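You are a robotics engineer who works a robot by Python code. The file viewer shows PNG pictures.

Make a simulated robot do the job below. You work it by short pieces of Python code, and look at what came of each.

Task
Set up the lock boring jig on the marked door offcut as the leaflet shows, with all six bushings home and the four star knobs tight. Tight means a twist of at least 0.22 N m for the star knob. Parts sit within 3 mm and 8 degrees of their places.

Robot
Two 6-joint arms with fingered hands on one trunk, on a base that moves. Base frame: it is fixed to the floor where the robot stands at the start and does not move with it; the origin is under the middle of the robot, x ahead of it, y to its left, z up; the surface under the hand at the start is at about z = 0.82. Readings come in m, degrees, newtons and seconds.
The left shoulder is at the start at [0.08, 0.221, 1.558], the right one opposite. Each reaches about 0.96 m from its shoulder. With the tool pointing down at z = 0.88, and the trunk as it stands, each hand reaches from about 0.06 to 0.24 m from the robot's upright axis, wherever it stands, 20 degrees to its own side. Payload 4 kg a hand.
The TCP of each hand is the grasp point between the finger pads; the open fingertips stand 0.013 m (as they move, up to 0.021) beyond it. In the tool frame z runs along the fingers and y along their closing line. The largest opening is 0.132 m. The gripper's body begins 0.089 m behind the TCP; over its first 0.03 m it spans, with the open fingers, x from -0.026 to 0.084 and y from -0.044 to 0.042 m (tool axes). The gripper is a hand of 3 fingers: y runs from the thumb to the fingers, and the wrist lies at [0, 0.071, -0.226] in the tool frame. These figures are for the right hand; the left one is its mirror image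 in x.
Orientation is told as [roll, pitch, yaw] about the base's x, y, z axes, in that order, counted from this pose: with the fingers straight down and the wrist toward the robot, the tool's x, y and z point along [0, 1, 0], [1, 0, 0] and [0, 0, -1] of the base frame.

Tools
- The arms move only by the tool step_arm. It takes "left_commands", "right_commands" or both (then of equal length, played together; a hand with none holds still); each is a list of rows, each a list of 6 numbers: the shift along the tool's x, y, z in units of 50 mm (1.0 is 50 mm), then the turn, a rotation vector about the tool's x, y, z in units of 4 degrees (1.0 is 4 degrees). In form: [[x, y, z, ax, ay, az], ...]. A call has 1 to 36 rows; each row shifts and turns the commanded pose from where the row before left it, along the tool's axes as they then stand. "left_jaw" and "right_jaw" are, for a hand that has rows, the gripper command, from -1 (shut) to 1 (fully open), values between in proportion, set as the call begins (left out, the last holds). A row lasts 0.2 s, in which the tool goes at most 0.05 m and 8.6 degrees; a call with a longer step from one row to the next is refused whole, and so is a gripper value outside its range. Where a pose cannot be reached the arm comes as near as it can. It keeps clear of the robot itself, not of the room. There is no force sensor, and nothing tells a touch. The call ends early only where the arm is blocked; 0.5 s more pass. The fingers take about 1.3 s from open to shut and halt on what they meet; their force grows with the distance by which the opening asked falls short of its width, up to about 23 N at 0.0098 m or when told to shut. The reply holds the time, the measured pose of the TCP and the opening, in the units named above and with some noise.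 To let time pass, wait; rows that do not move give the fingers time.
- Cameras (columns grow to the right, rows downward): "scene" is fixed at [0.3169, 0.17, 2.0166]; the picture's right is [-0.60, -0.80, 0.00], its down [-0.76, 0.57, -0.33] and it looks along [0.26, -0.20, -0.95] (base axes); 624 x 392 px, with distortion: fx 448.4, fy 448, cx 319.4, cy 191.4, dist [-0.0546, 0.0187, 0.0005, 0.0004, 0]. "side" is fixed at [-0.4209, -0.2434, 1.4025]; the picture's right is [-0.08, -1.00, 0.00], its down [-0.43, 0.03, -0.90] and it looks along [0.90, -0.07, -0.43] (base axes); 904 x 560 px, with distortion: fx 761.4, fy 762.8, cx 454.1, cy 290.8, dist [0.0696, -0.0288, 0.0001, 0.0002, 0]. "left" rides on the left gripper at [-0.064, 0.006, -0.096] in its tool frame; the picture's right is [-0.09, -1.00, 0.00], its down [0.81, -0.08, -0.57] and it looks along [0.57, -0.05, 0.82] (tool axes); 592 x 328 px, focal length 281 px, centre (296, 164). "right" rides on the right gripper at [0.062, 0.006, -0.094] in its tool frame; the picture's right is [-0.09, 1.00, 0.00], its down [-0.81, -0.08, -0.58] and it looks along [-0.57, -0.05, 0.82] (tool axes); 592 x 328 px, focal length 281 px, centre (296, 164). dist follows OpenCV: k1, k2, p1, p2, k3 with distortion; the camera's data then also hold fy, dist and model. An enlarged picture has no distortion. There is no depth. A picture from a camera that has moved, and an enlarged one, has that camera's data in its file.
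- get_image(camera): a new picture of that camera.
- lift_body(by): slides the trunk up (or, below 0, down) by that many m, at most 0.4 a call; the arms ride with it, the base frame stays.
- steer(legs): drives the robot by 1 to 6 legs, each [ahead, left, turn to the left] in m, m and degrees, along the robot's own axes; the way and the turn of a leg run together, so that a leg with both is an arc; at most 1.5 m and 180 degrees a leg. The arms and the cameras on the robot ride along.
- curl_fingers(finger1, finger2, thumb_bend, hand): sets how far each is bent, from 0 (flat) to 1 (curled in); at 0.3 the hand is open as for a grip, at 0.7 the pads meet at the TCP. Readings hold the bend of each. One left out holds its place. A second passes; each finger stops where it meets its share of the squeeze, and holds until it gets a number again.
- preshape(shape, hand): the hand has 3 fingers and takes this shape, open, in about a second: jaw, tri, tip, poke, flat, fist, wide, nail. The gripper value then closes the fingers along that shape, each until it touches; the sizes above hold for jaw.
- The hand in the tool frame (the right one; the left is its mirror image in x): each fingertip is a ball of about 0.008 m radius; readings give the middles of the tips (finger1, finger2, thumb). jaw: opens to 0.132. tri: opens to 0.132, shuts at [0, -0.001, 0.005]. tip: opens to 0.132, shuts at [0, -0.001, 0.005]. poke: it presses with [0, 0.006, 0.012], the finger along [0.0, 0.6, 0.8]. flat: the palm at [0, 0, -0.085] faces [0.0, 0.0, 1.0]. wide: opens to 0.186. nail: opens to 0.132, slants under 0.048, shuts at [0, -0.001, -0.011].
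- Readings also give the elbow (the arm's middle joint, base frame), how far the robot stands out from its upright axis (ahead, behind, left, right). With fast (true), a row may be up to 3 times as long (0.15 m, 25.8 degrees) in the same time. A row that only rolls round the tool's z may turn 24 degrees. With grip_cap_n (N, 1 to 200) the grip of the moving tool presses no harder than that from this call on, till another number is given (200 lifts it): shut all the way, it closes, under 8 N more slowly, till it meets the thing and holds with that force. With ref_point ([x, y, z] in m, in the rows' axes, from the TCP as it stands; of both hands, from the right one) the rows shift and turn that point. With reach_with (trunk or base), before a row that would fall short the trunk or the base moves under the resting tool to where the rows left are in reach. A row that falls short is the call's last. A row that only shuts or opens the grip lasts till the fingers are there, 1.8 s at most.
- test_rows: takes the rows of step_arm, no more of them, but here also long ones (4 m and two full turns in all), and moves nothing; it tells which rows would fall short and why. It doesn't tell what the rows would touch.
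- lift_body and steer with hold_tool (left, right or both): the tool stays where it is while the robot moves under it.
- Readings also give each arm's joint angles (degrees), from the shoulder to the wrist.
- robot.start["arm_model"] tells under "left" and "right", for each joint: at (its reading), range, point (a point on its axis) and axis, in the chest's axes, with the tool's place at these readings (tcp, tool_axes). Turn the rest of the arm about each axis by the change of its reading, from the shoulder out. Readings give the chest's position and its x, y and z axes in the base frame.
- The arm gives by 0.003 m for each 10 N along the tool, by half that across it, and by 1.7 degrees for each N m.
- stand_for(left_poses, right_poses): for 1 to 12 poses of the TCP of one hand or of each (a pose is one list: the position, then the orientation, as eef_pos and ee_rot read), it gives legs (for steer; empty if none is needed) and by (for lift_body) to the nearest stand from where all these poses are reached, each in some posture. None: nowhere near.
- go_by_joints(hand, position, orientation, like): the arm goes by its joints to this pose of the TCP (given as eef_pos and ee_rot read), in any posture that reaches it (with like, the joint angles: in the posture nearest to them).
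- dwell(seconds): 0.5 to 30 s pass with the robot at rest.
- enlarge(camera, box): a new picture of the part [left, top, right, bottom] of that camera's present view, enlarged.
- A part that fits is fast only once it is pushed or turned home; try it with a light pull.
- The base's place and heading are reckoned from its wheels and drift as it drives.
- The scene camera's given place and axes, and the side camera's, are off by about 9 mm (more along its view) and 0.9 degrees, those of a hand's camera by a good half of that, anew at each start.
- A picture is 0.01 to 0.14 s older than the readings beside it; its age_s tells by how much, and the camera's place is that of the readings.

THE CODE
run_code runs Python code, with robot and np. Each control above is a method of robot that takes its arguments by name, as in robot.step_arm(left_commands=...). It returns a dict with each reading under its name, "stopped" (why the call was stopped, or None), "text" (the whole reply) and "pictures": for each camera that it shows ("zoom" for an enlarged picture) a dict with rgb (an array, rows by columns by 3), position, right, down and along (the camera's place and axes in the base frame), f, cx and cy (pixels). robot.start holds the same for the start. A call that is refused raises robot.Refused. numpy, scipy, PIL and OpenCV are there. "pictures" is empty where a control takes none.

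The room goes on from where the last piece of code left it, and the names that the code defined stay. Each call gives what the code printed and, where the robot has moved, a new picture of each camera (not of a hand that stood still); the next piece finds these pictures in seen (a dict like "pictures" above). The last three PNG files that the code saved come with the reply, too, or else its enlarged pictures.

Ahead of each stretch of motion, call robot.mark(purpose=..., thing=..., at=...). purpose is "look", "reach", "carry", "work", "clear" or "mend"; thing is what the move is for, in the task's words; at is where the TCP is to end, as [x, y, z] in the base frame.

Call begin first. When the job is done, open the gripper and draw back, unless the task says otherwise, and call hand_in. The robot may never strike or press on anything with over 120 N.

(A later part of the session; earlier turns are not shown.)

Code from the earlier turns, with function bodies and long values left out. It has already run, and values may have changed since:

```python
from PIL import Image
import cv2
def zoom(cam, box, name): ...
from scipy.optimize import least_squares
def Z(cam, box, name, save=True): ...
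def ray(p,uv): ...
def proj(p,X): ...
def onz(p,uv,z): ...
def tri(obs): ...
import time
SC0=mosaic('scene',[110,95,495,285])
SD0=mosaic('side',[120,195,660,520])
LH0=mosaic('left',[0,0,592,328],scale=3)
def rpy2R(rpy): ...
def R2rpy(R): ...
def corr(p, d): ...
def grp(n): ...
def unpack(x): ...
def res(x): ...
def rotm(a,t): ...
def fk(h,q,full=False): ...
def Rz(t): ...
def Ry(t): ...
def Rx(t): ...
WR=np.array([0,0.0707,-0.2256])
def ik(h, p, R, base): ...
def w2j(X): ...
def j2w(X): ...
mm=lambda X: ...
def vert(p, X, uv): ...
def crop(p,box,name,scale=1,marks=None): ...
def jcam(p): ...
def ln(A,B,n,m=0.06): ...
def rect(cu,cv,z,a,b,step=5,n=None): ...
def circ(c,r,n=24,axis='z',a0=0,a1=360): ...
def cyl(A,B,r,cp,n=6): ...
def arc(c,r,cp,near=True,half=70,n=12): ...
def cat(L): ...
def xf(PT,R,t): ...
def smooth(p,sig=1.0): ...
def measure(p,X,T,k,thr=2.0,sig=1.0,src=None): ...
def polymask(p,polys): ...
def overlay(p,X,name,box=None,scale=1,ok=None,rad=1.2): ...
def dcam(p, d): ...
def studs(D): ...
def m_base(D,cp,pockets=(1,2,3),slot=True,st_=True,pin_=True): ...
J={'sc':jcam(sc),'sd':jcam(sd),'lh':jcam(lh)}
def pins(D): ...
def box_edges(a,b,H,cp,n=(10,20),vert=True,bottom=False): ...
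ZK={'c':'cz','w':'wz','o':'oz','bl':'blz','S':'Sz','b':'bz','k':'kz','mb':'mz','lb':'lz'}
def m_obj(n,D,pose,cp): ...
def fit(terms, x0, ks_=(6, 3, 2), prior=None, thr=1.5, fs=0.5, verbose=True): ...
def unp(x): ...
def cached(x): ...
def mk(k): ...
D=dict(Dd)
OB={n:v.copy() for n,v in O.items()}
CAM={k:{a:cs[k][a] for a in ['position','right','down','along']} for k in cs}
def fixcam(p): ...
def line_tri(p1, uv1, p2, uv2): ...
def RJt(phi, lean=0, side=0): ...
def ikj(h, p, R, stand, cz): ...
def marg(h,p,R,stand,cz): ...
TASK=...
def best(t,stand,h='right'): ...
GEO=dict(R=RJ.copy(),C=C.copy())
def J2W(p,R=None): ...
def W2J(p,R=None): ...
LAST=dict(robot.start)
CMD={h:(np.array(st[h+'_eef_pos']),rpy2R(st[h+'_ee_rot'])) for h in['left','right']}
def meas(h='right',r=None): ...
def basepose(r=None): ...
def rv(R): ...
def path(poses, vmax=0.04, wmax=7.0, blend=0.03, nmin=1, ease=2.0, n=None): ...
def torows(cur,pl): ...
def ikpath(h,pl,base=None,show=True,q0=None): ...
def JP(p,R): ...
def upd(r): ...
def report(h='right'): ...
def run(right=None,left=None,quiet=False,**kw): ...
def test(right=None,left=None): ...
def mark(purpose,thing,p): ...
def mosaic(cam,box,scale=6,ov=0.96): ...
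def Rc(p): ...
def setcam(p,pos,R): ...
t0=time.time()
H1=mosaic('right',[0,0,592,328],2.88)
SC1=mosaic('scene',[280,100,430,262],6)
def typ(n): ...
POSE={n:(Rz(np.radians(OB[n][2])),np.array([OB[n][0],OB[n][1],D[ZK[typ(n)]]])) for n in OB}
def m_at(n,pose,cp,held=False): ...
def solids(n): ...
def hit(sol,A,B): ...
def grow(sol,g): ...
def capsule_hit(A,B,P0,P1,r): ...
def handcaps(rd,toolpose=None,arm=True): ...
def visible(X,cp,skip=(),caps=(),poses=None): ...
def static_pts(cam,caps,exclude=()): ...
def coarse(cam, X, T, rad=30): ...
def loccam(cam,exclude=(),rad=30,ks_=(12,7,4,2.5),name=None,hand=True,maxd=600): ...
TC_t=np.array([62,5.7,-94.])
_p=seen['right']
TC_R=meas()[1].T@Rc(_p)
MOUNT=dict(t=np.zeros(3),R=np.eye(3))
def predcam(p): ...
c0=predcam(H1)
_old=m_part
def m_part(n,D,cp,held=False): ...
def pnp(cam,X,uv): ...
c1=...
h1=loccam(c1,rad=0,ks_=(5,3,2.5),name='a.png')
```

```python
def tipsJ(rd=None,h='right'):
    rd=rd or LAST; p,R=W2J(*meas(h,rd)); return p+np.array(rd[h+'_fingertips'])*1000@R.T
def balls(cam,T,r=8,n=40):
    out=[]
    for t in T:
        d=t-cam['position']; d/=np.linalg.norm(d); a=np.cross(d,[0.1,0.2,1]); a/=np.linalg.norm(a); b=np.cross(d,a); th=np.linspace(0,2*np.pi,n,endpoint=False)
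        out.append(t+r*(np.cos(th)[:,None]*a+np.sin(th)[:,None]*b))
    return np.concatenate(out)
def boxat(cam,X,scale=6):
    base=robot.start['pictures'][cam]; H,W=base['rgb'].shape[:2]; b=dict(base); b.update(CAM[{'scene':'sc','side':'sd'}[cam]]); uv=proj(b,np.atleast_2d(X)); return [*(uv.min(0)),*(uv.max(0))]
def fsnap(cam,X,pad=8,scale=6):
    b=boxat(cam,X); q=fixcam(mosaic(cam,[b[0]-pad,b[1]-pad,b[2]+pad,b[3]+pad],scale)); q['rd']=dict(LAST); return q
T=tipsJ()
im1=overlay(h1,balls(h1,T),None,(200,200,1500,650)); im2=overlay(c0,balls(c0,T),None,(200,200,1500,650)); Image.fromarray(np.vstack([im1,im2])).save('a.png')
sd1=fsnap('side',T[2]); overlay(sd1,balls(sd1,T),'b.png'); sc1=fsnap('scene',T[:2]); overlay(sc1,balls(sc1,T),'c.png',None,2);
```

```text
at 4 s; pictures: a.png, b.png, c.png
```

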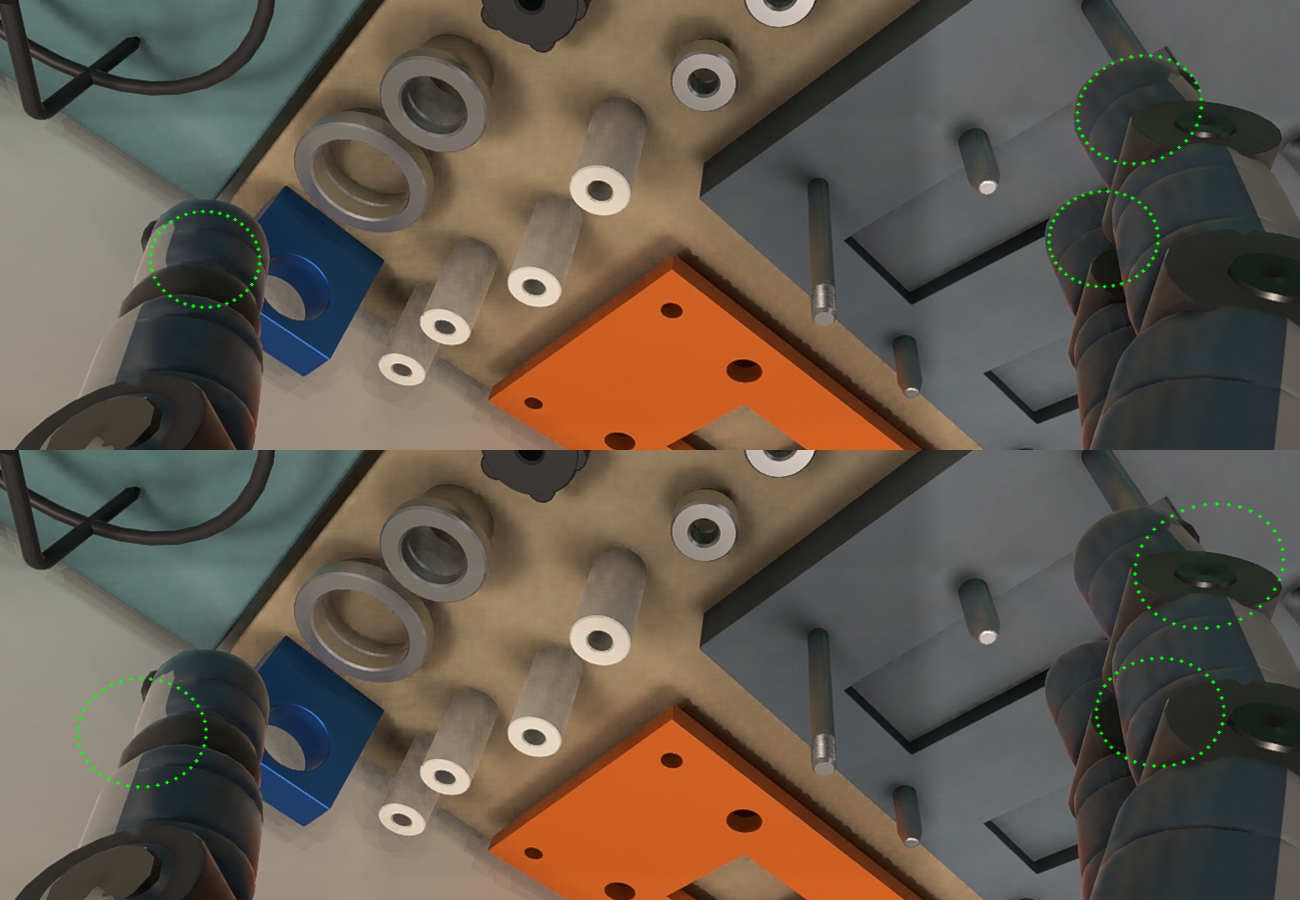

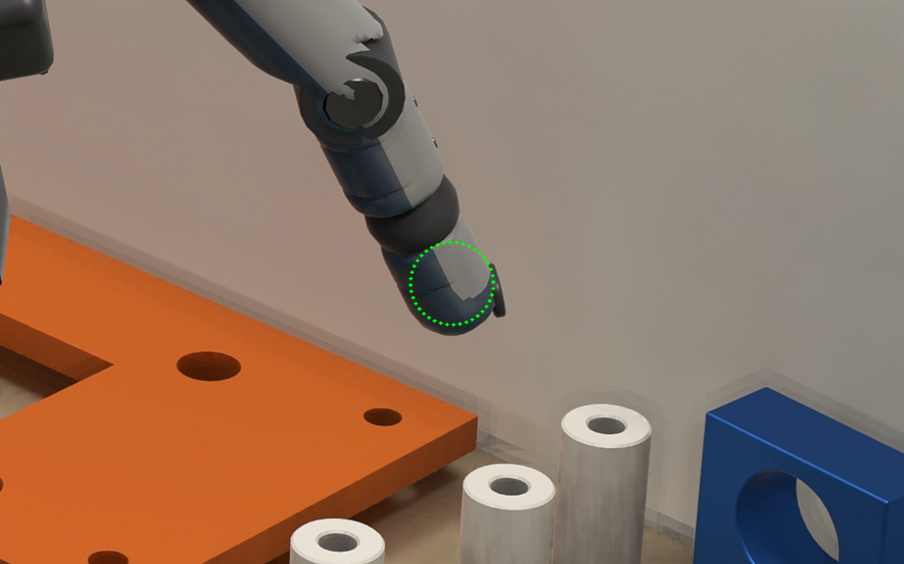

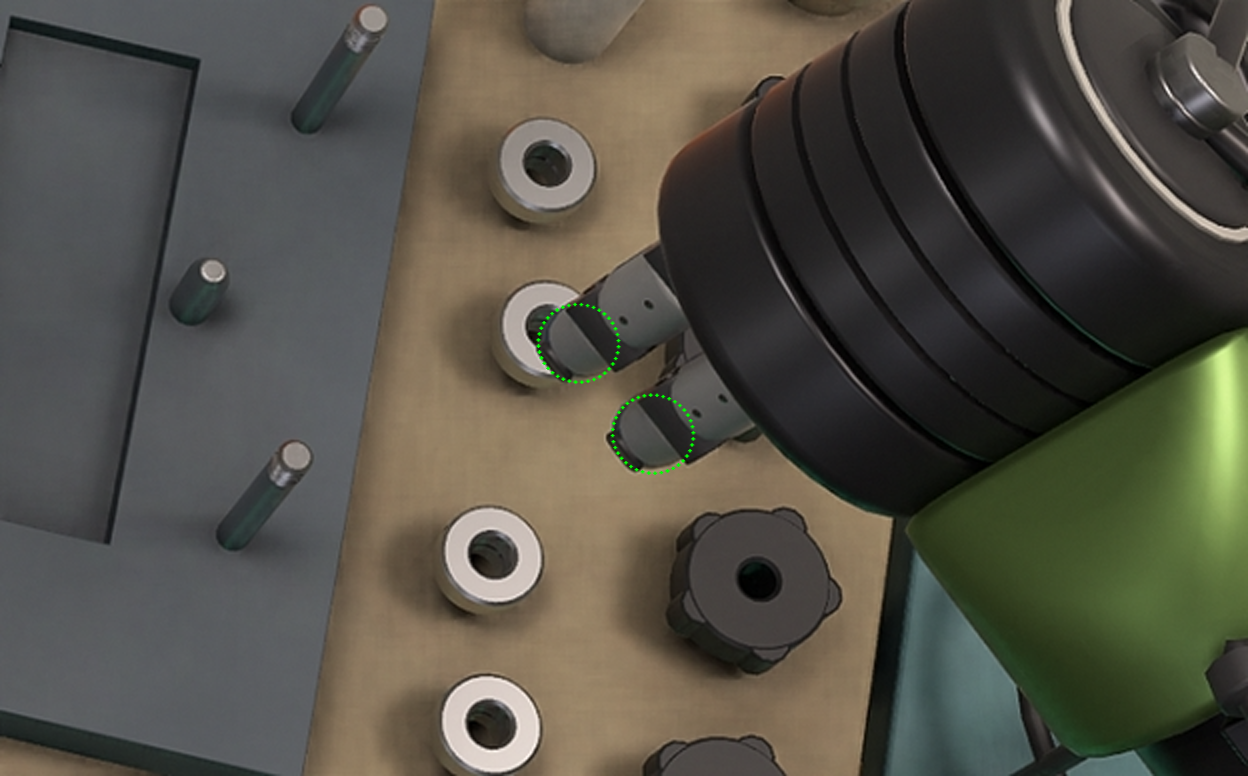

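```python
gp,gR=W2J(*c0['given']); MOUNT['t']=gR.T@(h1['position']-gp); MOUNT['R']=gR.T@Rc(h1); print(MOUNT)
_pm,_Rm=W2J(*meas()); TC_t=_Rm.T@(h1['position']-_pm); TC_R=_Rm.T@Rc(h1); print(TC_t)
HE=[dict(cam=(h1['position'],Rc(h1)),given=c0['given'],rd=dict(LAST),stand=0,cmd=CMD['right'])]
def segdist(A,B,P0,P1):
    d=B-A; ts=np.linspace(0,1,12)[:,None]; c=P0+ts*(P1-P0); s_=np.clip((c-A)@d/(d@d),0,1); return np.linalg.norm(A+s_[:,None]*d-c,axis=1).min()
def seeclear(p,R,stand,cz,targets,cam='sd'):
    S=ikj('right',p,R,stand,cz)
    if not S: return -999
    q,m,el,w=max(S,key=lambda a:a[1]); el=el*1000; w=w*1000; Rb=Rz(np.radians(stand[2]+90)); o=np.array([stand[0],stand[1],(cz-0.8443)*1000])
    sh=o+Rb@[76,-221,0]; caps=[(el,el+1,95),(el,sh,65),(el,w,58),(sh,sh+[0,0,130],85),(o+Rb@[-130,0,150],o+Rb@[-130,0,-900],125),(o+Rb@[0,-200,80],o+Rb@[0,200,80],100)]
    return min(segdist(CAM[cam]['position'],np.array(t,float),a,b)-r for t in targets for a,b,r in caps)
for us,vs in [(190,-270),(170,-240),(170,-210),(200,-230),(220,-280),(150,-220)]:
    off=Rz(np.radians(51+90))@np.array([76.3,-221,0]); stand=(us-off[0],vs-off[1],51)
    for cz in [1.42,1.47,1.52]:
        print(us,vs,cz,'marg',[int(min(marg('right',p,R,stand,cz) for p,R in TASK[t])) for t in('c1','c3')],'see',[int(seeclear((u,7.5,30),RJt(180),stand,cz,[(u+22,-55,0),(u-22,-55,0),(u+22,68,0)])) for u in(-80,0,100)])
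```

```text
{'t': array([ -0.9179,   3.7521, -15.7478]), 'R': array([[ 1.    , -0.0027,  0.0022],
       [ 0.0027,  1.    ,  0.0008],
       [-0.0022, -0.0008,  1.    ]])}
[  68.7058    4.7594 -108.377 ]
190 -270 1.42 marg [18, 10] see [-46, -3, 79]
190 -270 1.47 marg [11, 16] see [-28, 6, 90]
190 -270 1.52 marg [-99, 18] see [7, 31, 105]
170 -240 1.42 marg [21, 6] see [-59, -10, 89]
170 -240 1.47 marg [17, 13] see [-36, 2, 104]
170 -240 1.52 marg [8, 17] see [2, 29, 120]
170 -210 1.42 marg [18, 3] see [-86, -40, 75]
170 -210 1.47 marg [18, 11] see [-48, -21, 87]
170 -210 1.52 marg [10, 19] see [-3, 12, 105]
200 -230 1.42 marg [19, 6] see [-85, -47, 43]
200 -230 1.47 marg [11, 14] see [-50, -32, 53]
200 -230 1.52 marg [-99, 22] see [-6, 2, 71]
220 -280 1.42 marg [11, 13] see [-55, -19, 52]
220 -280 1.47 marg [-99, 20] see [-34, -10, 59]
220 -280 1.52 marg [-99, 20] see [3, 15, 74]
150 -220 1.42 marg [17, 3] see [-64, -8, 102]
150 -220 1.47 marg [21, 11] see [-37, 7, 118]
150 -220 1.52 marg [14, 13] see [3, 35, 131]
at 4 s; pictures: none, as the robot has not moved
```

```python
L1p=seen['left']
print('feet (start view)',onz(LH0,[(945,640),(1250,495)],0)); print('feet (now)',onz(L1p,[(205,97),(333,152)],0))
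print('jig',W2J(onz(L1p,[(205,97),(333,152)],0)[0]),W2J(onz(L1p,[(205,97),(333,152)],0)[1]))
print('top edge if z=0.8',onz(L1p,[(130,300),(260,322)],0.8),'if 0.6',onz(L1p,[(130,300),(260,322)],0.6))
Z('left',[0,0,592,328],'a');
```

```text
feet (start view) [[ 0.3664  0.9378  0.    ]
 [-0.0703  0.5772  0.    ]]
feet (now) [[ 0.3957  0.9814  0.    ]
 [-0.0671  0.6044  0.    ]]
jig [-598.6667 -978.6585 -844.2659] [  -1.7048 -976.5799 -844.2659]
top edge if z=0.8 [[0.3037 0.96   0.8   ]
 [0.1302 0.7816 0.8   ]] if 0.6 [[ 0.0676  1.3089  0.6   ]
 [-0.2296  1.0033  0.6   ]]
at 4 s; pictures: a.png
```

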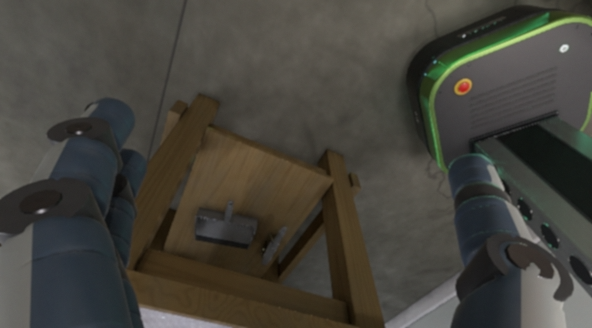

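```python
def goJ(wps,h='right',**kw): return path([CMD[h]]+[JP(p,R) for p,R in wps],**kw)
def hsnap(scale=2.88,box=(0,0,592,328)):
    p=mosaic('right',list(box),scale); p['rd']=dict(LAST); return predcam(p)
STAND=0
def addHE(c):
    HE.append(dict(cam=(c['position'],Rc(c)),given=c['given'],rd=c['rd'],stand=STAND,cmd=CMD['right']))
    pj,Rj=W2J(*meas('right',c['rd'])); gp,gR=W2J(*c['given']); cp,cR=W2J(*CMD['right'])
    print('vision minus: given',(c['position']-gp-gR@MOUNT['t']).round(2),np.degrees(rv(Rc(c)@(gR@MOUNT['R']).T)).round(2),'| reading',(c['position']-pj-Rj@TC_t).round(2),np.degrees(rv(Rc(c)@(Rj@TC_R).T)).round(2),'| cmd',(c['position']-cp-cR@TC_t).round(2),np.degrees(rv(Rc(c)@(cR@TC_R).T)).round(2))
pl=goJ([((25,-34,147),RJt(180))]); ikpath('right',pl)
mark('reach','packer',pl[-1][0]); r=run(pl)
h2=loccam(hsnap(),rad=16,name='a.png'); addHE(h2)
```

```text
right 8 rows; q min [ -19.  -18.   98.  -47.  -92. -113.] max [  1.   3. 117. -37. -86. -94.] step 4.0 unreach 0
t=6.6 right jig [ 24.4 -35.  147.8] err(jig mm) [-0.6 -1.   0.8] rot err [ 0.2   0.1  -0.16] w 0.1321 tips [[12.0, 73.8, 4.7], [-11.6, 74.1, 5.3], [0.1, -75.5, 3.5]] q [ -19.2    2.8   99.1  -37.5  -86.6 -112.4] chest 1.5578 stopped None
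loccam n 788 inl 749 med 0.17 sd [0.05 0.07 0.06 0.21 0.17 0.12]
vision minus: given [0.14 1.19 0.48] [-0.09 -0.03 -0.01] | reading [-0.62  0.35  0.67] [0.13 0.05 0.05] | cmd [-1.09 -1.23  1.37] [ 0.33  0.15 -0.12]
at 7 s; pictures: scene, right, side, a.png
```

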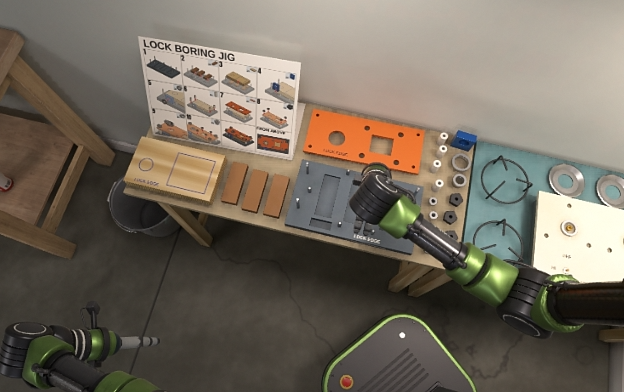

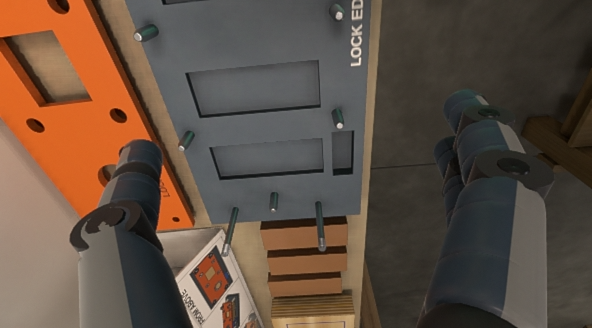

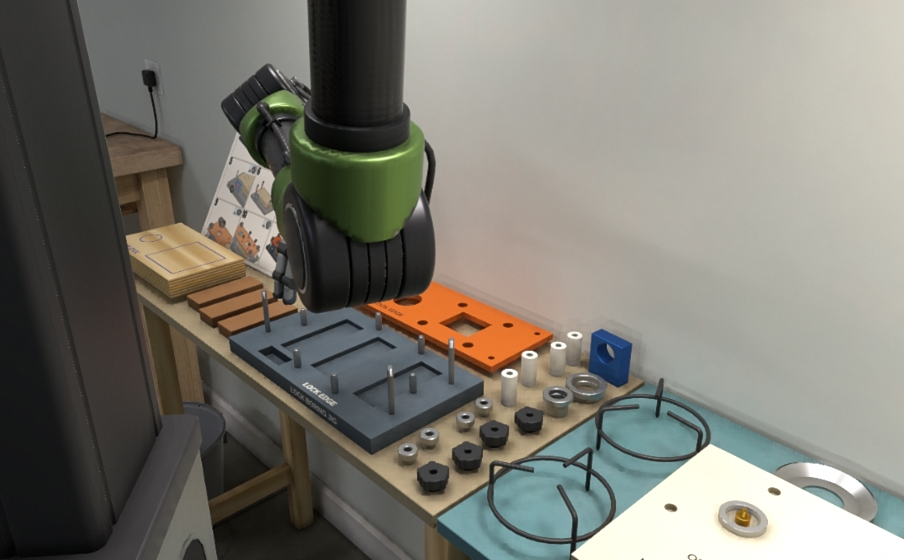

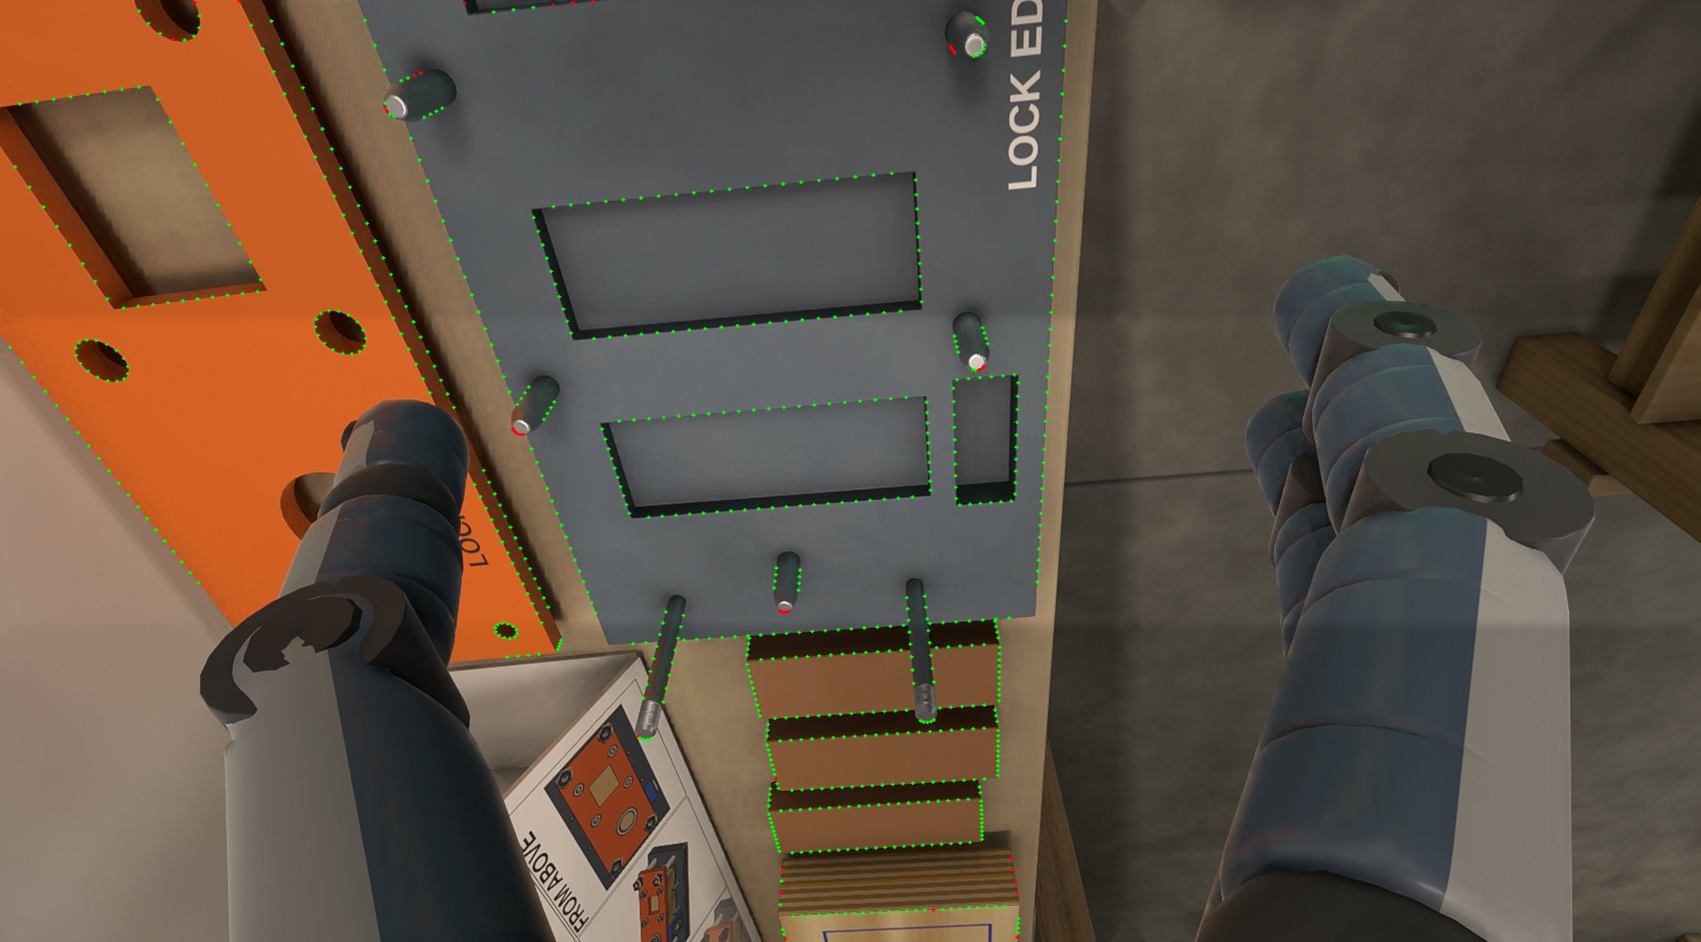

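```python
def drive(du,dv,turn=0,**kw):
    hd=np.radians(LAST['robot x, y, heading'][2]); d=Rz(-hd)@GEO['R']@np.array([du,dv,0])/1000
    print('legs',d[:2]); r=robot.steer(legs=[[float(d[0]),float(d[1]),float(turn)]],**kw); upd(r); print(r['text'].split('\n')[0], r['stopped'], r['robot x, y, heading']); return r
def resync(hands=('left','right')):
    for h in hands: CMD[h]=meas(h)
before=meas(); cmd_before=CMD['right']
mark('reach','packer',J2W((-218,-22,100)))
r=drive(-243,12)
r=robot.lift_body(by=-0.047); upd(r); print(r['text'])
resync(); report()
```

```text
legs [0.1967 0.1431]
time: 9.3 None [0.1998, 0.1508, -0.2]
time: 10.7
left_eef_pos: [0.7778, 0.6392, 0.938]
left_ee_rot: [0.0, 0.0, 59.9]
left_width: 0.1318
left_shape: jaw
left_bend: [0.3, 0.3, 0.3]
left_fingertips: [[-0.0119, 0.0747, 0.0049], [0.0123, 0.074, 0.0053], [0.0005, -0.0751, 0.0042]]
left_joint angles: [32.4, 48.3, 0.0, 26.7, 18.7, -110.5, 28.6]
left_elbow: [0.5423, 0.5295, 1.2936]
right_eef_pos: [0.7034, -0.0008, 0.9453]
right_ee_rot: [-0.1, 0.1, 128.6]
right_width: 0.1321
right_shape: jaw
right_bend: [0.3, 0.3, 0.3]
right_fingertips: [[0.012, 0.0738, 0.0047], [-0.0116, 0.0741, 0.0053], [0.0001, -0.0755, 0.0035]]
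right_joint angles: [-19.2, 2.7, 0.0, 99.1, -37.5, -86.6, -112.4]
right_elbow: [0.3318, -0.0571, 1.1409]
trunk travel left (down, up): [-0.764, 0.076]
robot x, y, heading: [0.1998, 0.1508, -0.1]
stands out: [0.675, 0.29, 0.622, 0.311]
chest position: [0.2042, 0.1481, 1.5112]
chest axes: [[1.0, -0.0044, -0.0023], [0.0044, 1.0, -0.001], [0.0023, 0.001, 1.0]]
t=10.7 right jig [-220.3  -21.5  101. ] err(jig mm) [0. 0. 0.] rot err [0. 0. 0.] w 0.1321 tips [[12.0, 73.8, 4.7], [-11.6, 74.1, 5.3], [0.1, -75.5, 3.5]] q [ -19.2    2.7   99.1  -37.5  -86.6 -112.4] chest 1.5112 stopped None
at 11 s; pictures: scene, right, left, side
```

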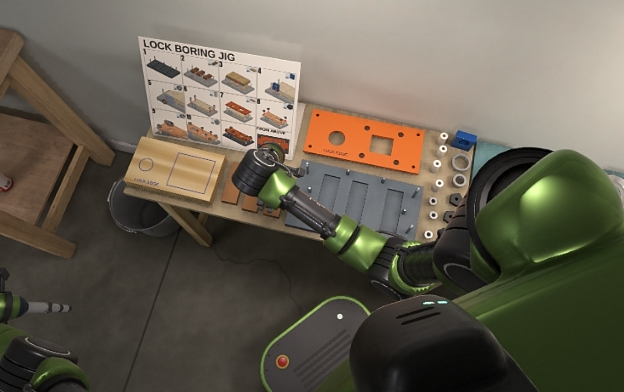

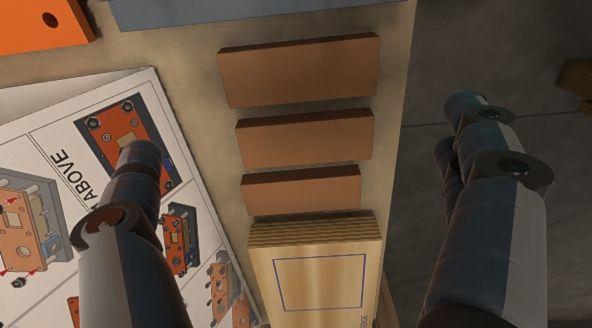

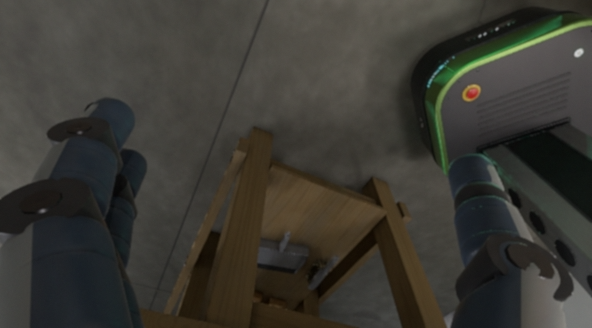

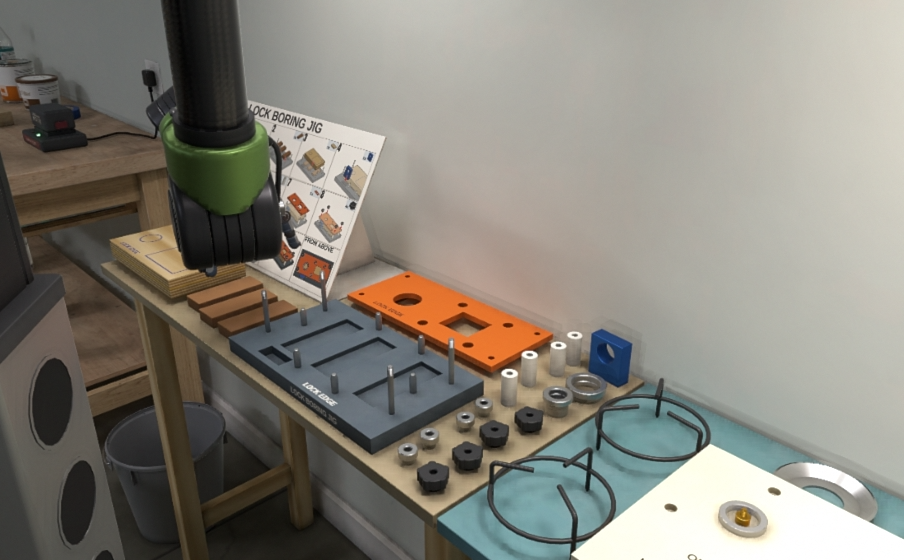

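```python
def hsnap(scale=2.75,box=(0,0,592,328)):
    p=mosaic('right',list(box),scale,ov=0.92); p['rd']=dict(LAST); return predcam(p)
STAND=1
h3=loccam(hsnap(),rad=24,name='a.png'); addHE(h3)
# refit of base + plate sizes over all good views
SC1j=fixcam(SC1); SD0j=fixcam(SD0); SD0j['mask']=J['sd']['mask']
views=[SC1j,SD0j,h1,h2]
keys=['bL','bW','pw','pl','pv','p1','p2','p3','sw','sl','su','sv','stv','sth','str','stt','pir','pit','pih','piu','piv','pi1','pi2','pi3','oL','oW','oz','oH','ohu','ohv','ohr','osu1','osu2','osv','osr','oqu','oqw','oqv','oru','orv','orr','oov']
D.update(pit=2.9,pih=28.2)
def vmask(c,hand):
    cp=c['position']; caps=handcaps(c['rd'],(cp-Rc(c)@TC_R.T@TC_t,Rc(c)@TC_R.T),arm=False) if hand else []
    X,T=m_base(D,cp); a=visible(X,cp,('base',),caps); X,T=m_at('o',POSE['o'],cp); return np.r_[a,visible(X,cp,('o',),caps)]
VM=[vmask(c,i>1) for i,c in enumerate(views)]
def mk(i):
    def f(x):
        Dd=dict(D); Dd.update({k:D[k]+x[j] for j,k in enumerate(keys)}); n=len(keys); cp=views[i]['position']
        c=dcam(views[i],x[n+3+6*i:n+9+6*i]) if i>1 else views[i]
        X,T=cat([m_base(Dd,cp),m_obj('o',Dd,OB['o']+x[n:n+3],cp)]); return c,(X[VM[i]],T[VM[i]])
    return f
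t0=time.time()
x,sol,M=fit([(views[i],mk(i)) for i in range(4)],np.zeros(len(keys)+27),(3,),prior=lambda x:x/5); print(time.time()-t0)
D.update({k:float(D[k]+x[j]) for j,k in enumerate(keys)}); OB['o']=OB['o']+x[len(keys):len(keys)+3]; POSE['o']=(Rz(np.radians(OB['o'][2])),np.array([*OB['o'][:2],D['oz']]))
print({k:round(D[k],2) for k in keys},OB['o'],x[-12:])
```

```text
loccam n 337 inl 290 med 0.35 sd [0.11 0.26 0.14 1.02 0.58 0.26]
vision minus: given [4.34 1.25 1.31] [-0.07 -0.04 -0.01] | reading [2.05 0.3  1.39] [0.15 0.05 0.02] | cmd [2.05 0.3  1.39] [0.15 0.05 0.02]
k 3 n 2930 med 0.129 inl 0.99
14.081773281097412
{'bL': 349.55, 'bW': 194.84, 'pw': 46.06, 'pl': 121.83, 'pv': 7.41, 'p1': -79.87, 'p2': 0.05, 'p3': 100.03, 'sw': 57.52, 'sl': 23.47, 'su': -80.01, 'sv': -75.11, 'stv': 51.98, 'sth': 69.59, 'str': 3.83, 'stt': 3.1, 'pir': 4.92, 'pit': 2.1, 'pih': 28.87, 'piu': 131.03, 'piv': 75.93, 'pi1': -30.06, 'pi2': 59.95, 'pi3': -39.94, 'oL': 333.76, 'oW': 139.68, 'oz': -1.88, 'oH': 9.76, 'ohu': 149.99, 'ohv': 51.93, 'ohr': 4.79, 'osu1': -0.01, 'osu2': 99.94, 'osv': 44.93, 'osr': 8.32, 'oqu': 49.95, 'oqw': 64.03, 'oqv': 55.95, 'oru': -79.99, 'orv': -9.97, 'orr': 24.43, 'oov': -3.95} [-14.5725 198.3142   1.5496] [-0.1183 -0.0376 -0.1885  0.3188  0.0728 -0.1844  0.1165  0.0418 -0.0252  0.0313  0.369   0.325 ]
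at 11 s; pictures: a.png
```

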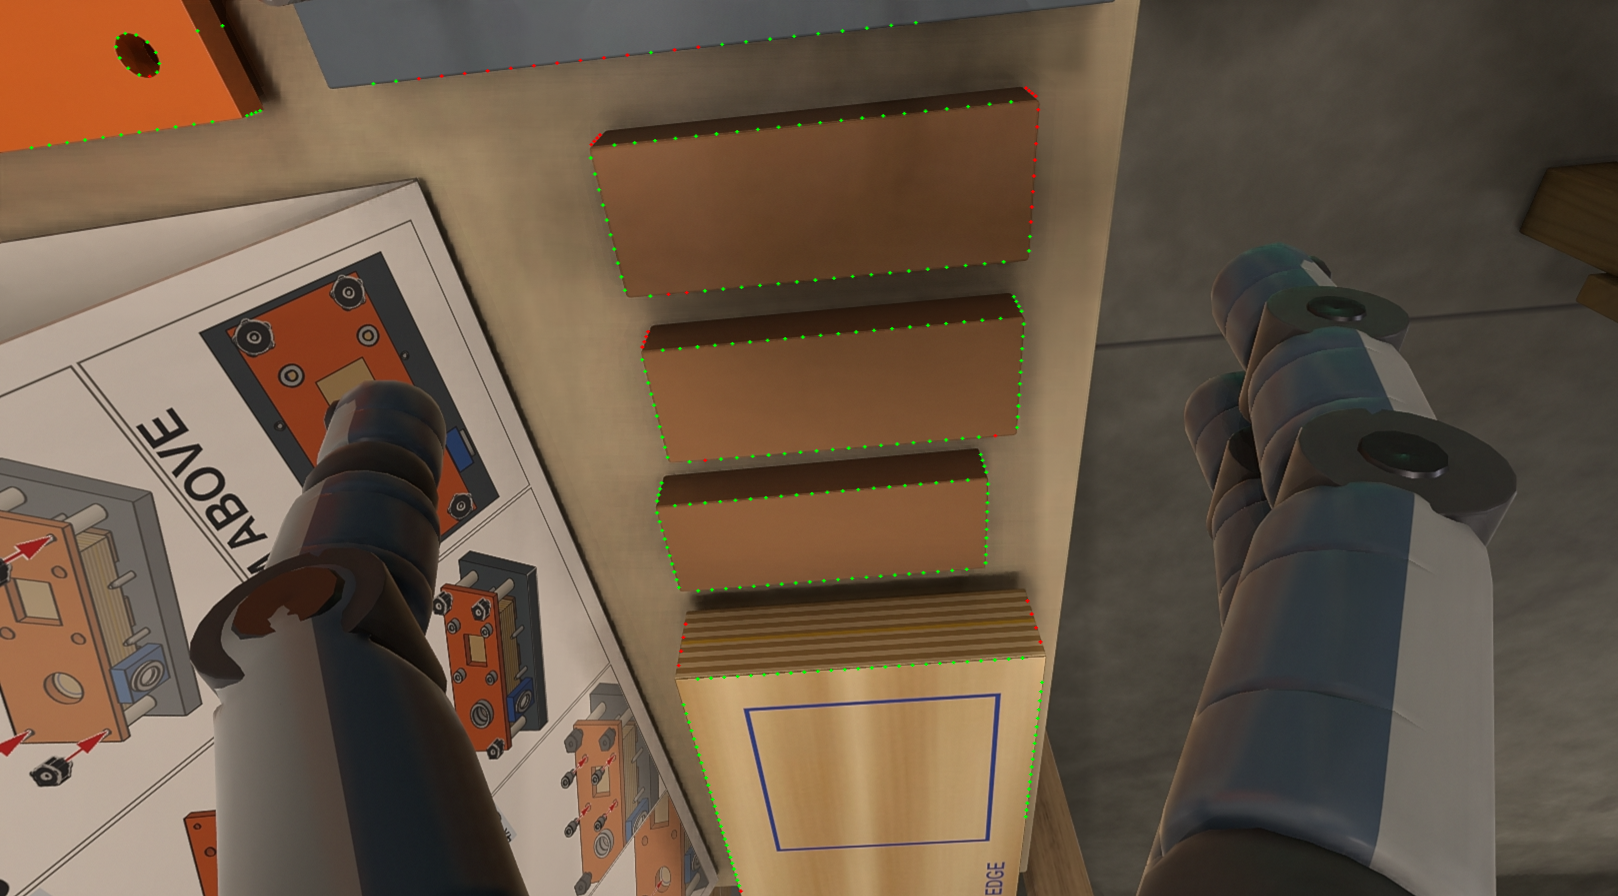

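```python
SC0j=fixcam(SC0); SC0j['mask']=J['sc']['mask']; LH0j=dict(J['lh']); LH0j.update(CAM['lh'])
views=[SC0j,SD0j,LH0j,h2,h3]; keys=['cw','cl','cz','wL','wW','wz']; nn=['c1','c2','c3','w']
def allpts(Dd,O,cp): return [m_base(Dd,cp),m_obj('o',Dd,OB['o'],cp)]+[m_obj(n,Dd,O[n],cp) for n in nn]
def vmask(c,hand):
    cp=c['position']; caps=handcaps(c['rd'],(cp-Rc(c)@TC_R.T@TC_t,Rc(c)@TC_R.T),arm=False) if hand else []
    return np.concatenate([visible(X,cp,(n,),caps) for (X,T),n in zip(allpts(D,OB,cp),['base','o']+nn)])
VM=[vmask(c,i>2) for i,c in enumerate(views)]
def mk(i):
    def f(x):
        Dd=dict(D); Dd.update({k:D[k]+x[j] for j,k in enumerate(keys)}); O={n:OB[n]+x[6+3*j:9+3*j] for j,n in enumerate(nn)}
        c=dcam(views[i],x[18+6*i:24+6*i]); X,T=cat(allpts(Dd,O,views[i]['position'])); return c,(X[VM[i]],T[VM[i]])
    return f
x,sol,M=fit([(views[i],mk(i)) for i in range(5)],np.zeros(48),(4,3),prior=lambda x:x/3)
print({k:round(D[k]+x[j],2) for j,k in enumerate(keys)},{n:(OB[n]+x[6+3*j:9+3*j]).round(2) for j,n in enumerate(nn)}); print(x[18:].reshape(-1,6))
c,(X,T)=mk(4)(x); m,n,ok=M[4]; e=np.abs(((proj(c,X)-m)*n).sum(1)); overlay(c,X,'a.png',(500,0,1200,896),1.5,ok&(e<0.7));
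```

```text
k 4 n 3568 med 0.149 inl 0.95
k 3 n 3569 med 0.142 inl 0.95
{'cw': np.float64(43.73), 'cl': np.float64(119.9), 'cz': np.float64(-4.64), 'wL': np.float64(249.01), 'wW': np.float64(138.82), 'wz': np.float64(23.05)} {'c1': array([-342.46,  -13.86,    0.61]), 'c2': array([-280.14,  -22.5 ,    0.04]), 'c3': array([-218.1 ,  -22.53,    0.04]), 'w': array([-508.47,  -21.67,   -0.16])}
[[ 1.0691 -0.9389 -0.6683  0.8925  0.8182  0.2394]
 [ 0.0972  0.018  -0.0882 -0.0123  0.1377  0.0241]
 [ 0.1413  0.055  -0.0624 -0.337   0.5892 -0.1131]
 [ 0.0638  0.0067 -0.0334  0.1361  0.2187  0.2256]
 [-0.0168  0.0619 -0.0553  0.0907  0.1762  0.3972]]
at 11 s; pictures: a.png
```

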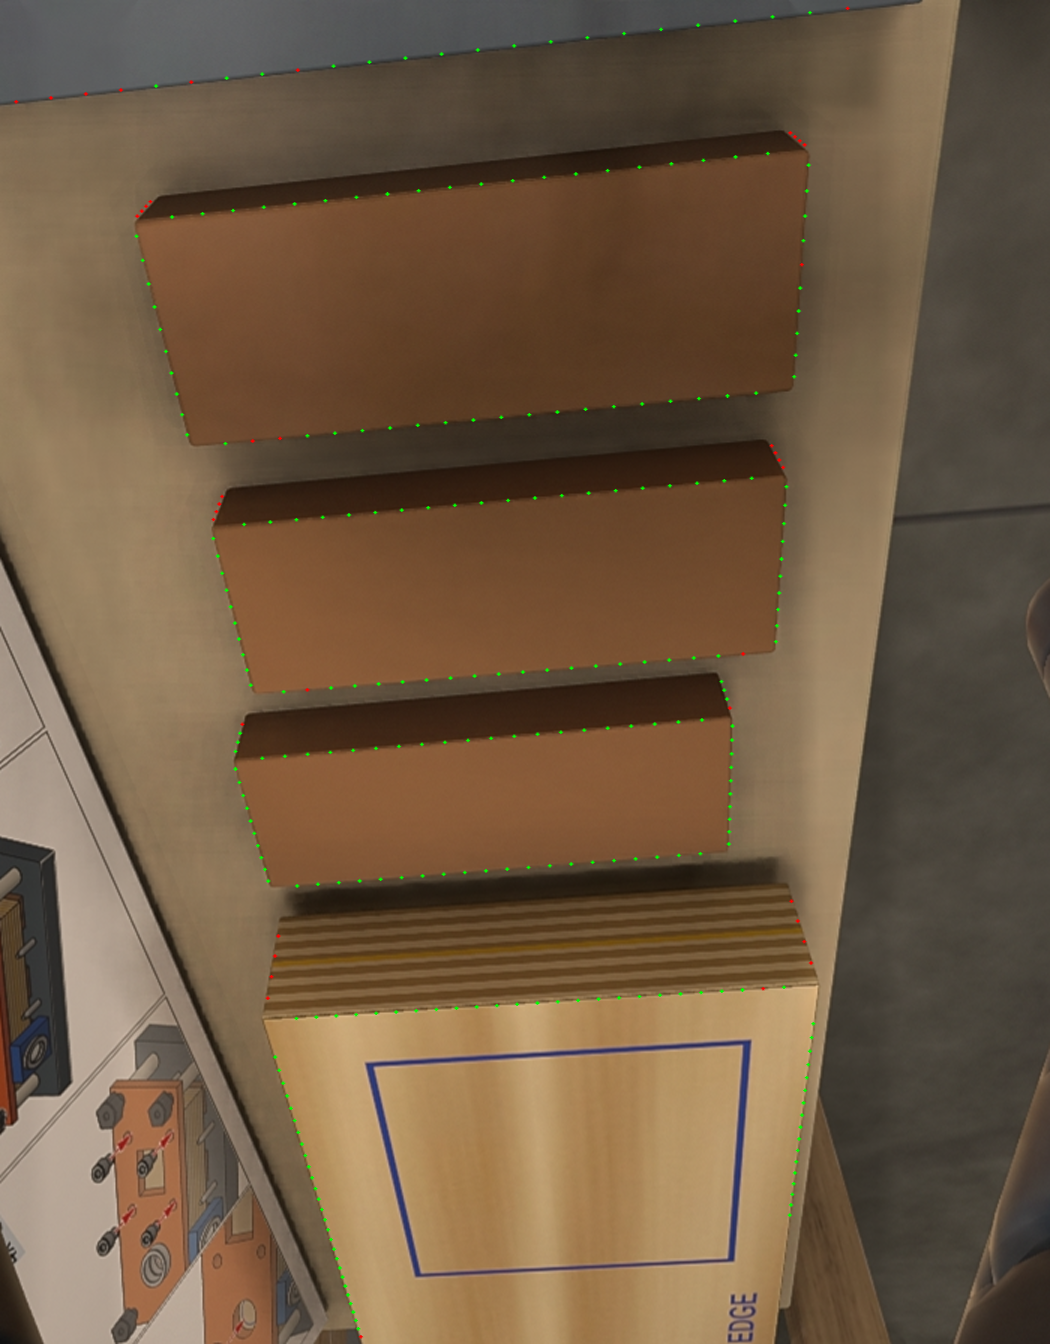

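```python
D.update({k:float(D[k]+x[j]) for j,k in enumerate(keys)})
for j,n in enumerate(nn): OB[n]=OB[n]+x[6+3*j:9+3*j]; POSE[n]=(Rz(np.radians(OB[n][2])),np.array([*OB[n][:2],D[ZK[typ(n)]]]))
_c=dcam(SC0j,x[18:24]); CAM['sc']={a:_c[a] for a in['position','right','down','along']}
h3=dcam(h3,x[42:48])
def toolof(c): R=Rc(c)@TC_R.T; return c['position']-R@TC_t,R
def sync(c):
    p,R=toolof(c); CMD['right']=JP(p,R); print('tool (vision)',p.round(2),'y-heading',np.degrees(np.arctan2(-R[0,1],R[1,1])).round(2),'z',R[:,2].round(4))
def regeo(c):
    # after a drive: shift the jig's place in the readings' frame to match vision
    p,R=toolof(c); pm,Rm=meas('right',c['rd']); dR=Rm@(GEO['R']@R).T; GEO['R']=Rz(rv(dR)[2])@GEO['R']; GEO['C']=pm-GEO['R']@p/1000
sync(h3)
Z0=np.zeros(6).tolist()
def grip(val,n=1,**kw):
    r=robot.step_arm(right_commands=[Z0]*n,right_jaw=val,**kw); upd(r); report(); return r
g=np.array([*POSE['c3'][1][:2],-3.2])
pl=goJ([(g+[0,0,50],RJt(180)),(g,RJt(180))],vmax=0.03); ikpath('right',pl)
mark('reach','packer',pl[-1][0]); r=run(pl)
h4=loccam(hsnap(),rad=16); addHE(h4); sync(h4)
T=tipsJ(); overlay(h4,balls(h4,T),'a.png'); s_=fsnap('side',T); overlay(s_,balls(s_,T),'b.png');
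```

```text
tool (vision) [-218.34  -20.86  102.46] y-heading 179.68 z [-0.0027  0.0045 -1.    ]
right 6 rows; q min [ -19.    2.   81.  -39.  -86. -112.] max [ -19.    4.   98.  -37.  -73. -102.] step 5.0 unreach 0
t=12.3 right jig [-220.3  -22.7   -3.5] err(jig mm) [-2.2 -0.2 -0.3] rot err [ 0.2  -0.2   0.13] w 0.1321 tips [[12.0, 73.8, 4.7], [-11.6, 74.1, 5.3], [0.1, -75.5, 3.5]] q [ -19.3    3.6   80.6  -39.5  -72.7 -101.7] chest 1.5111 stopped None
loccam n 217 inl 148 med 0.63 sd [0.05 0.16 0.08 0.94 0.44 0.32]
vision minus: given [ 3.32 -0.08  1.73] [-0.06 -0.32 -0.03] | reading [2.54 0.2  1.38] [ 0.11 -0.13 -0.07] | cmd [-0.06 -0.18  1.34] [ 0.31 -0.33  0.07]
tool (vision) [-217.54  -22.21   -2.23] y-heading -179.93 z [ 0.0058  0.0053 -1.    ]
at 12 s; pictures: scene, right, side, a.png, b.png
```

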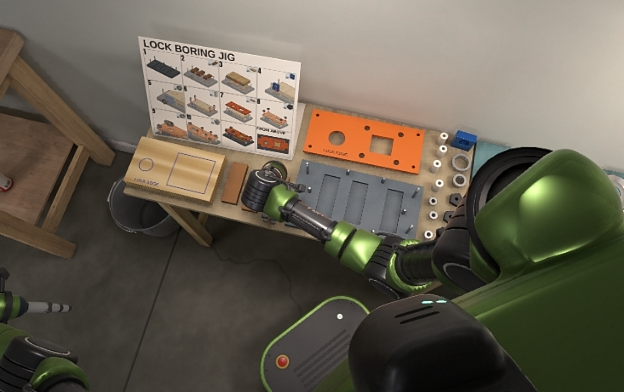

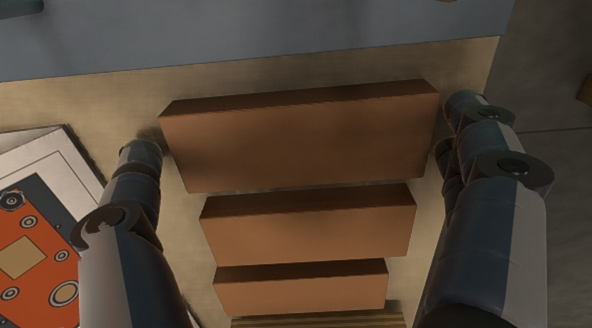

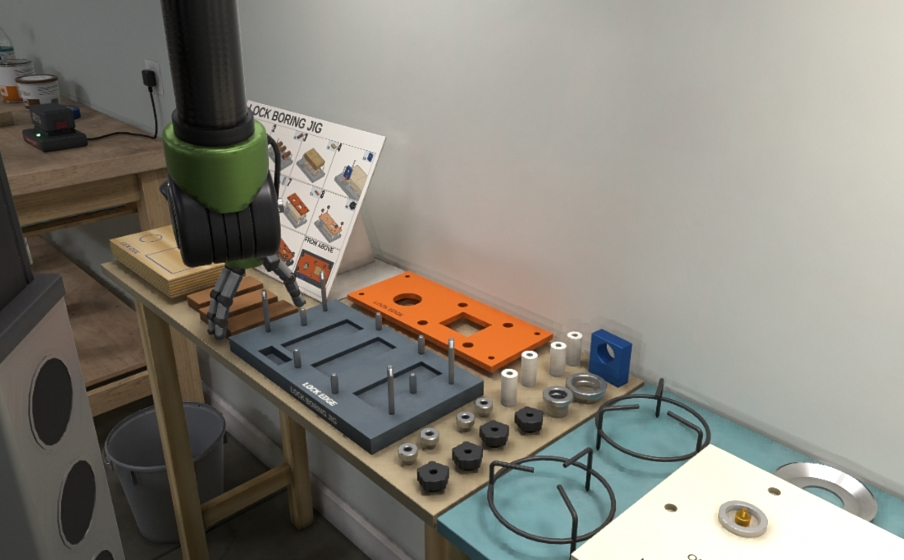

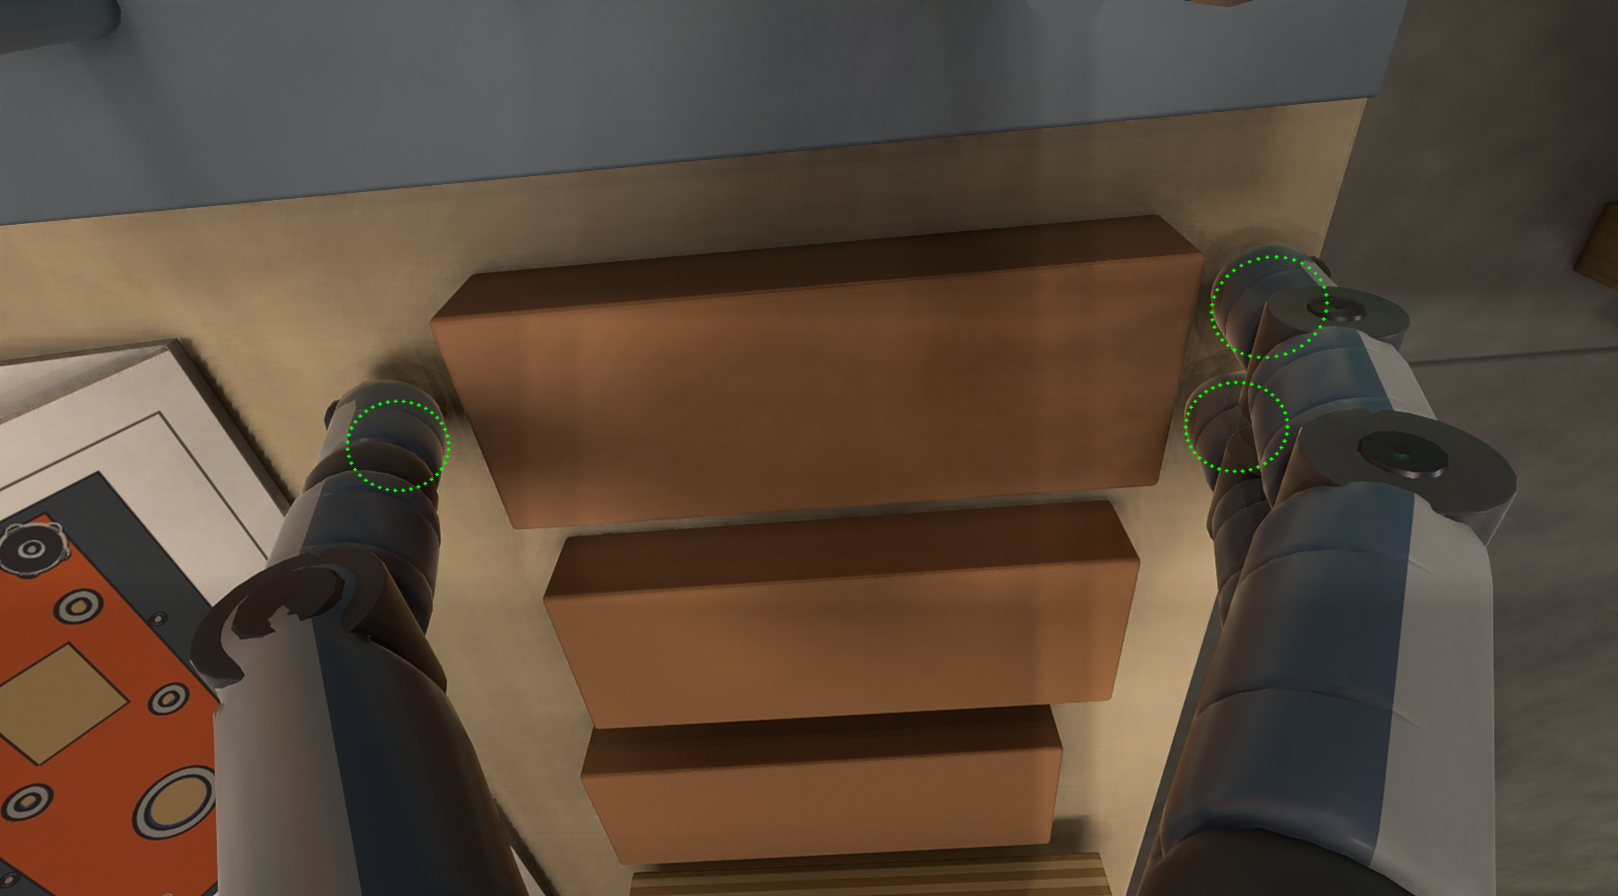

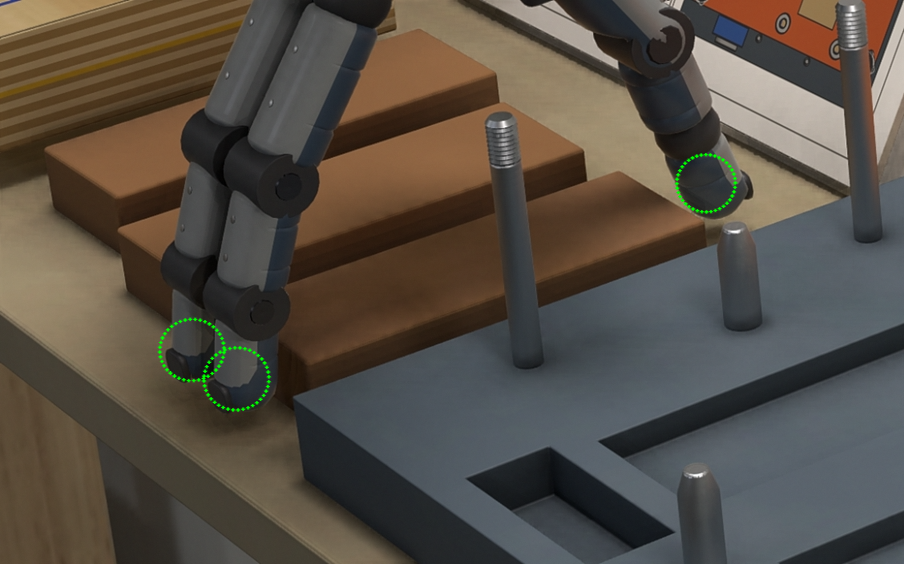

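```python
pj,_=toolof(h4); pm,_=W2J(*meas()); pj3,_=toolof(h3); pm3,_=W2J(*meas('right',h3['rd']))
off=((pj-pm)+(pj3-pm3))/2; print(off); GEO['C']=GEO['C']-GEO['R']@off/1000; sync(h4)
mark('reach','packer',CMD['right'][0]); r=grip(-1,1,grip_cap_n=15)
print(r['right_bend'])
```

```text
[2.3587 0.5461 1.3288]
tool (vision) [-217.54  -22.21   -2.23] y-heading -179.93 z [ 0.0058  0.0053 -1.    ]
t=13.6 right jig [-217.9  -22.    -2.1] err(jig mm) [-0.3  0.2  0.1] rot err [-0.01  0.13  0.07] w 0.1197 tips [[12.5, 65.9, 5.5], [-12.5, 66.2, 6.4], [-0.3, -66.6, 5.5]] q [ -19.3    3.5   80.6  -39.6  -72.6 -101.7] chest 1.5111 stopped None
[0.35, 0.35, 0.34]
at 14 s; pictures: scene, right, side
```

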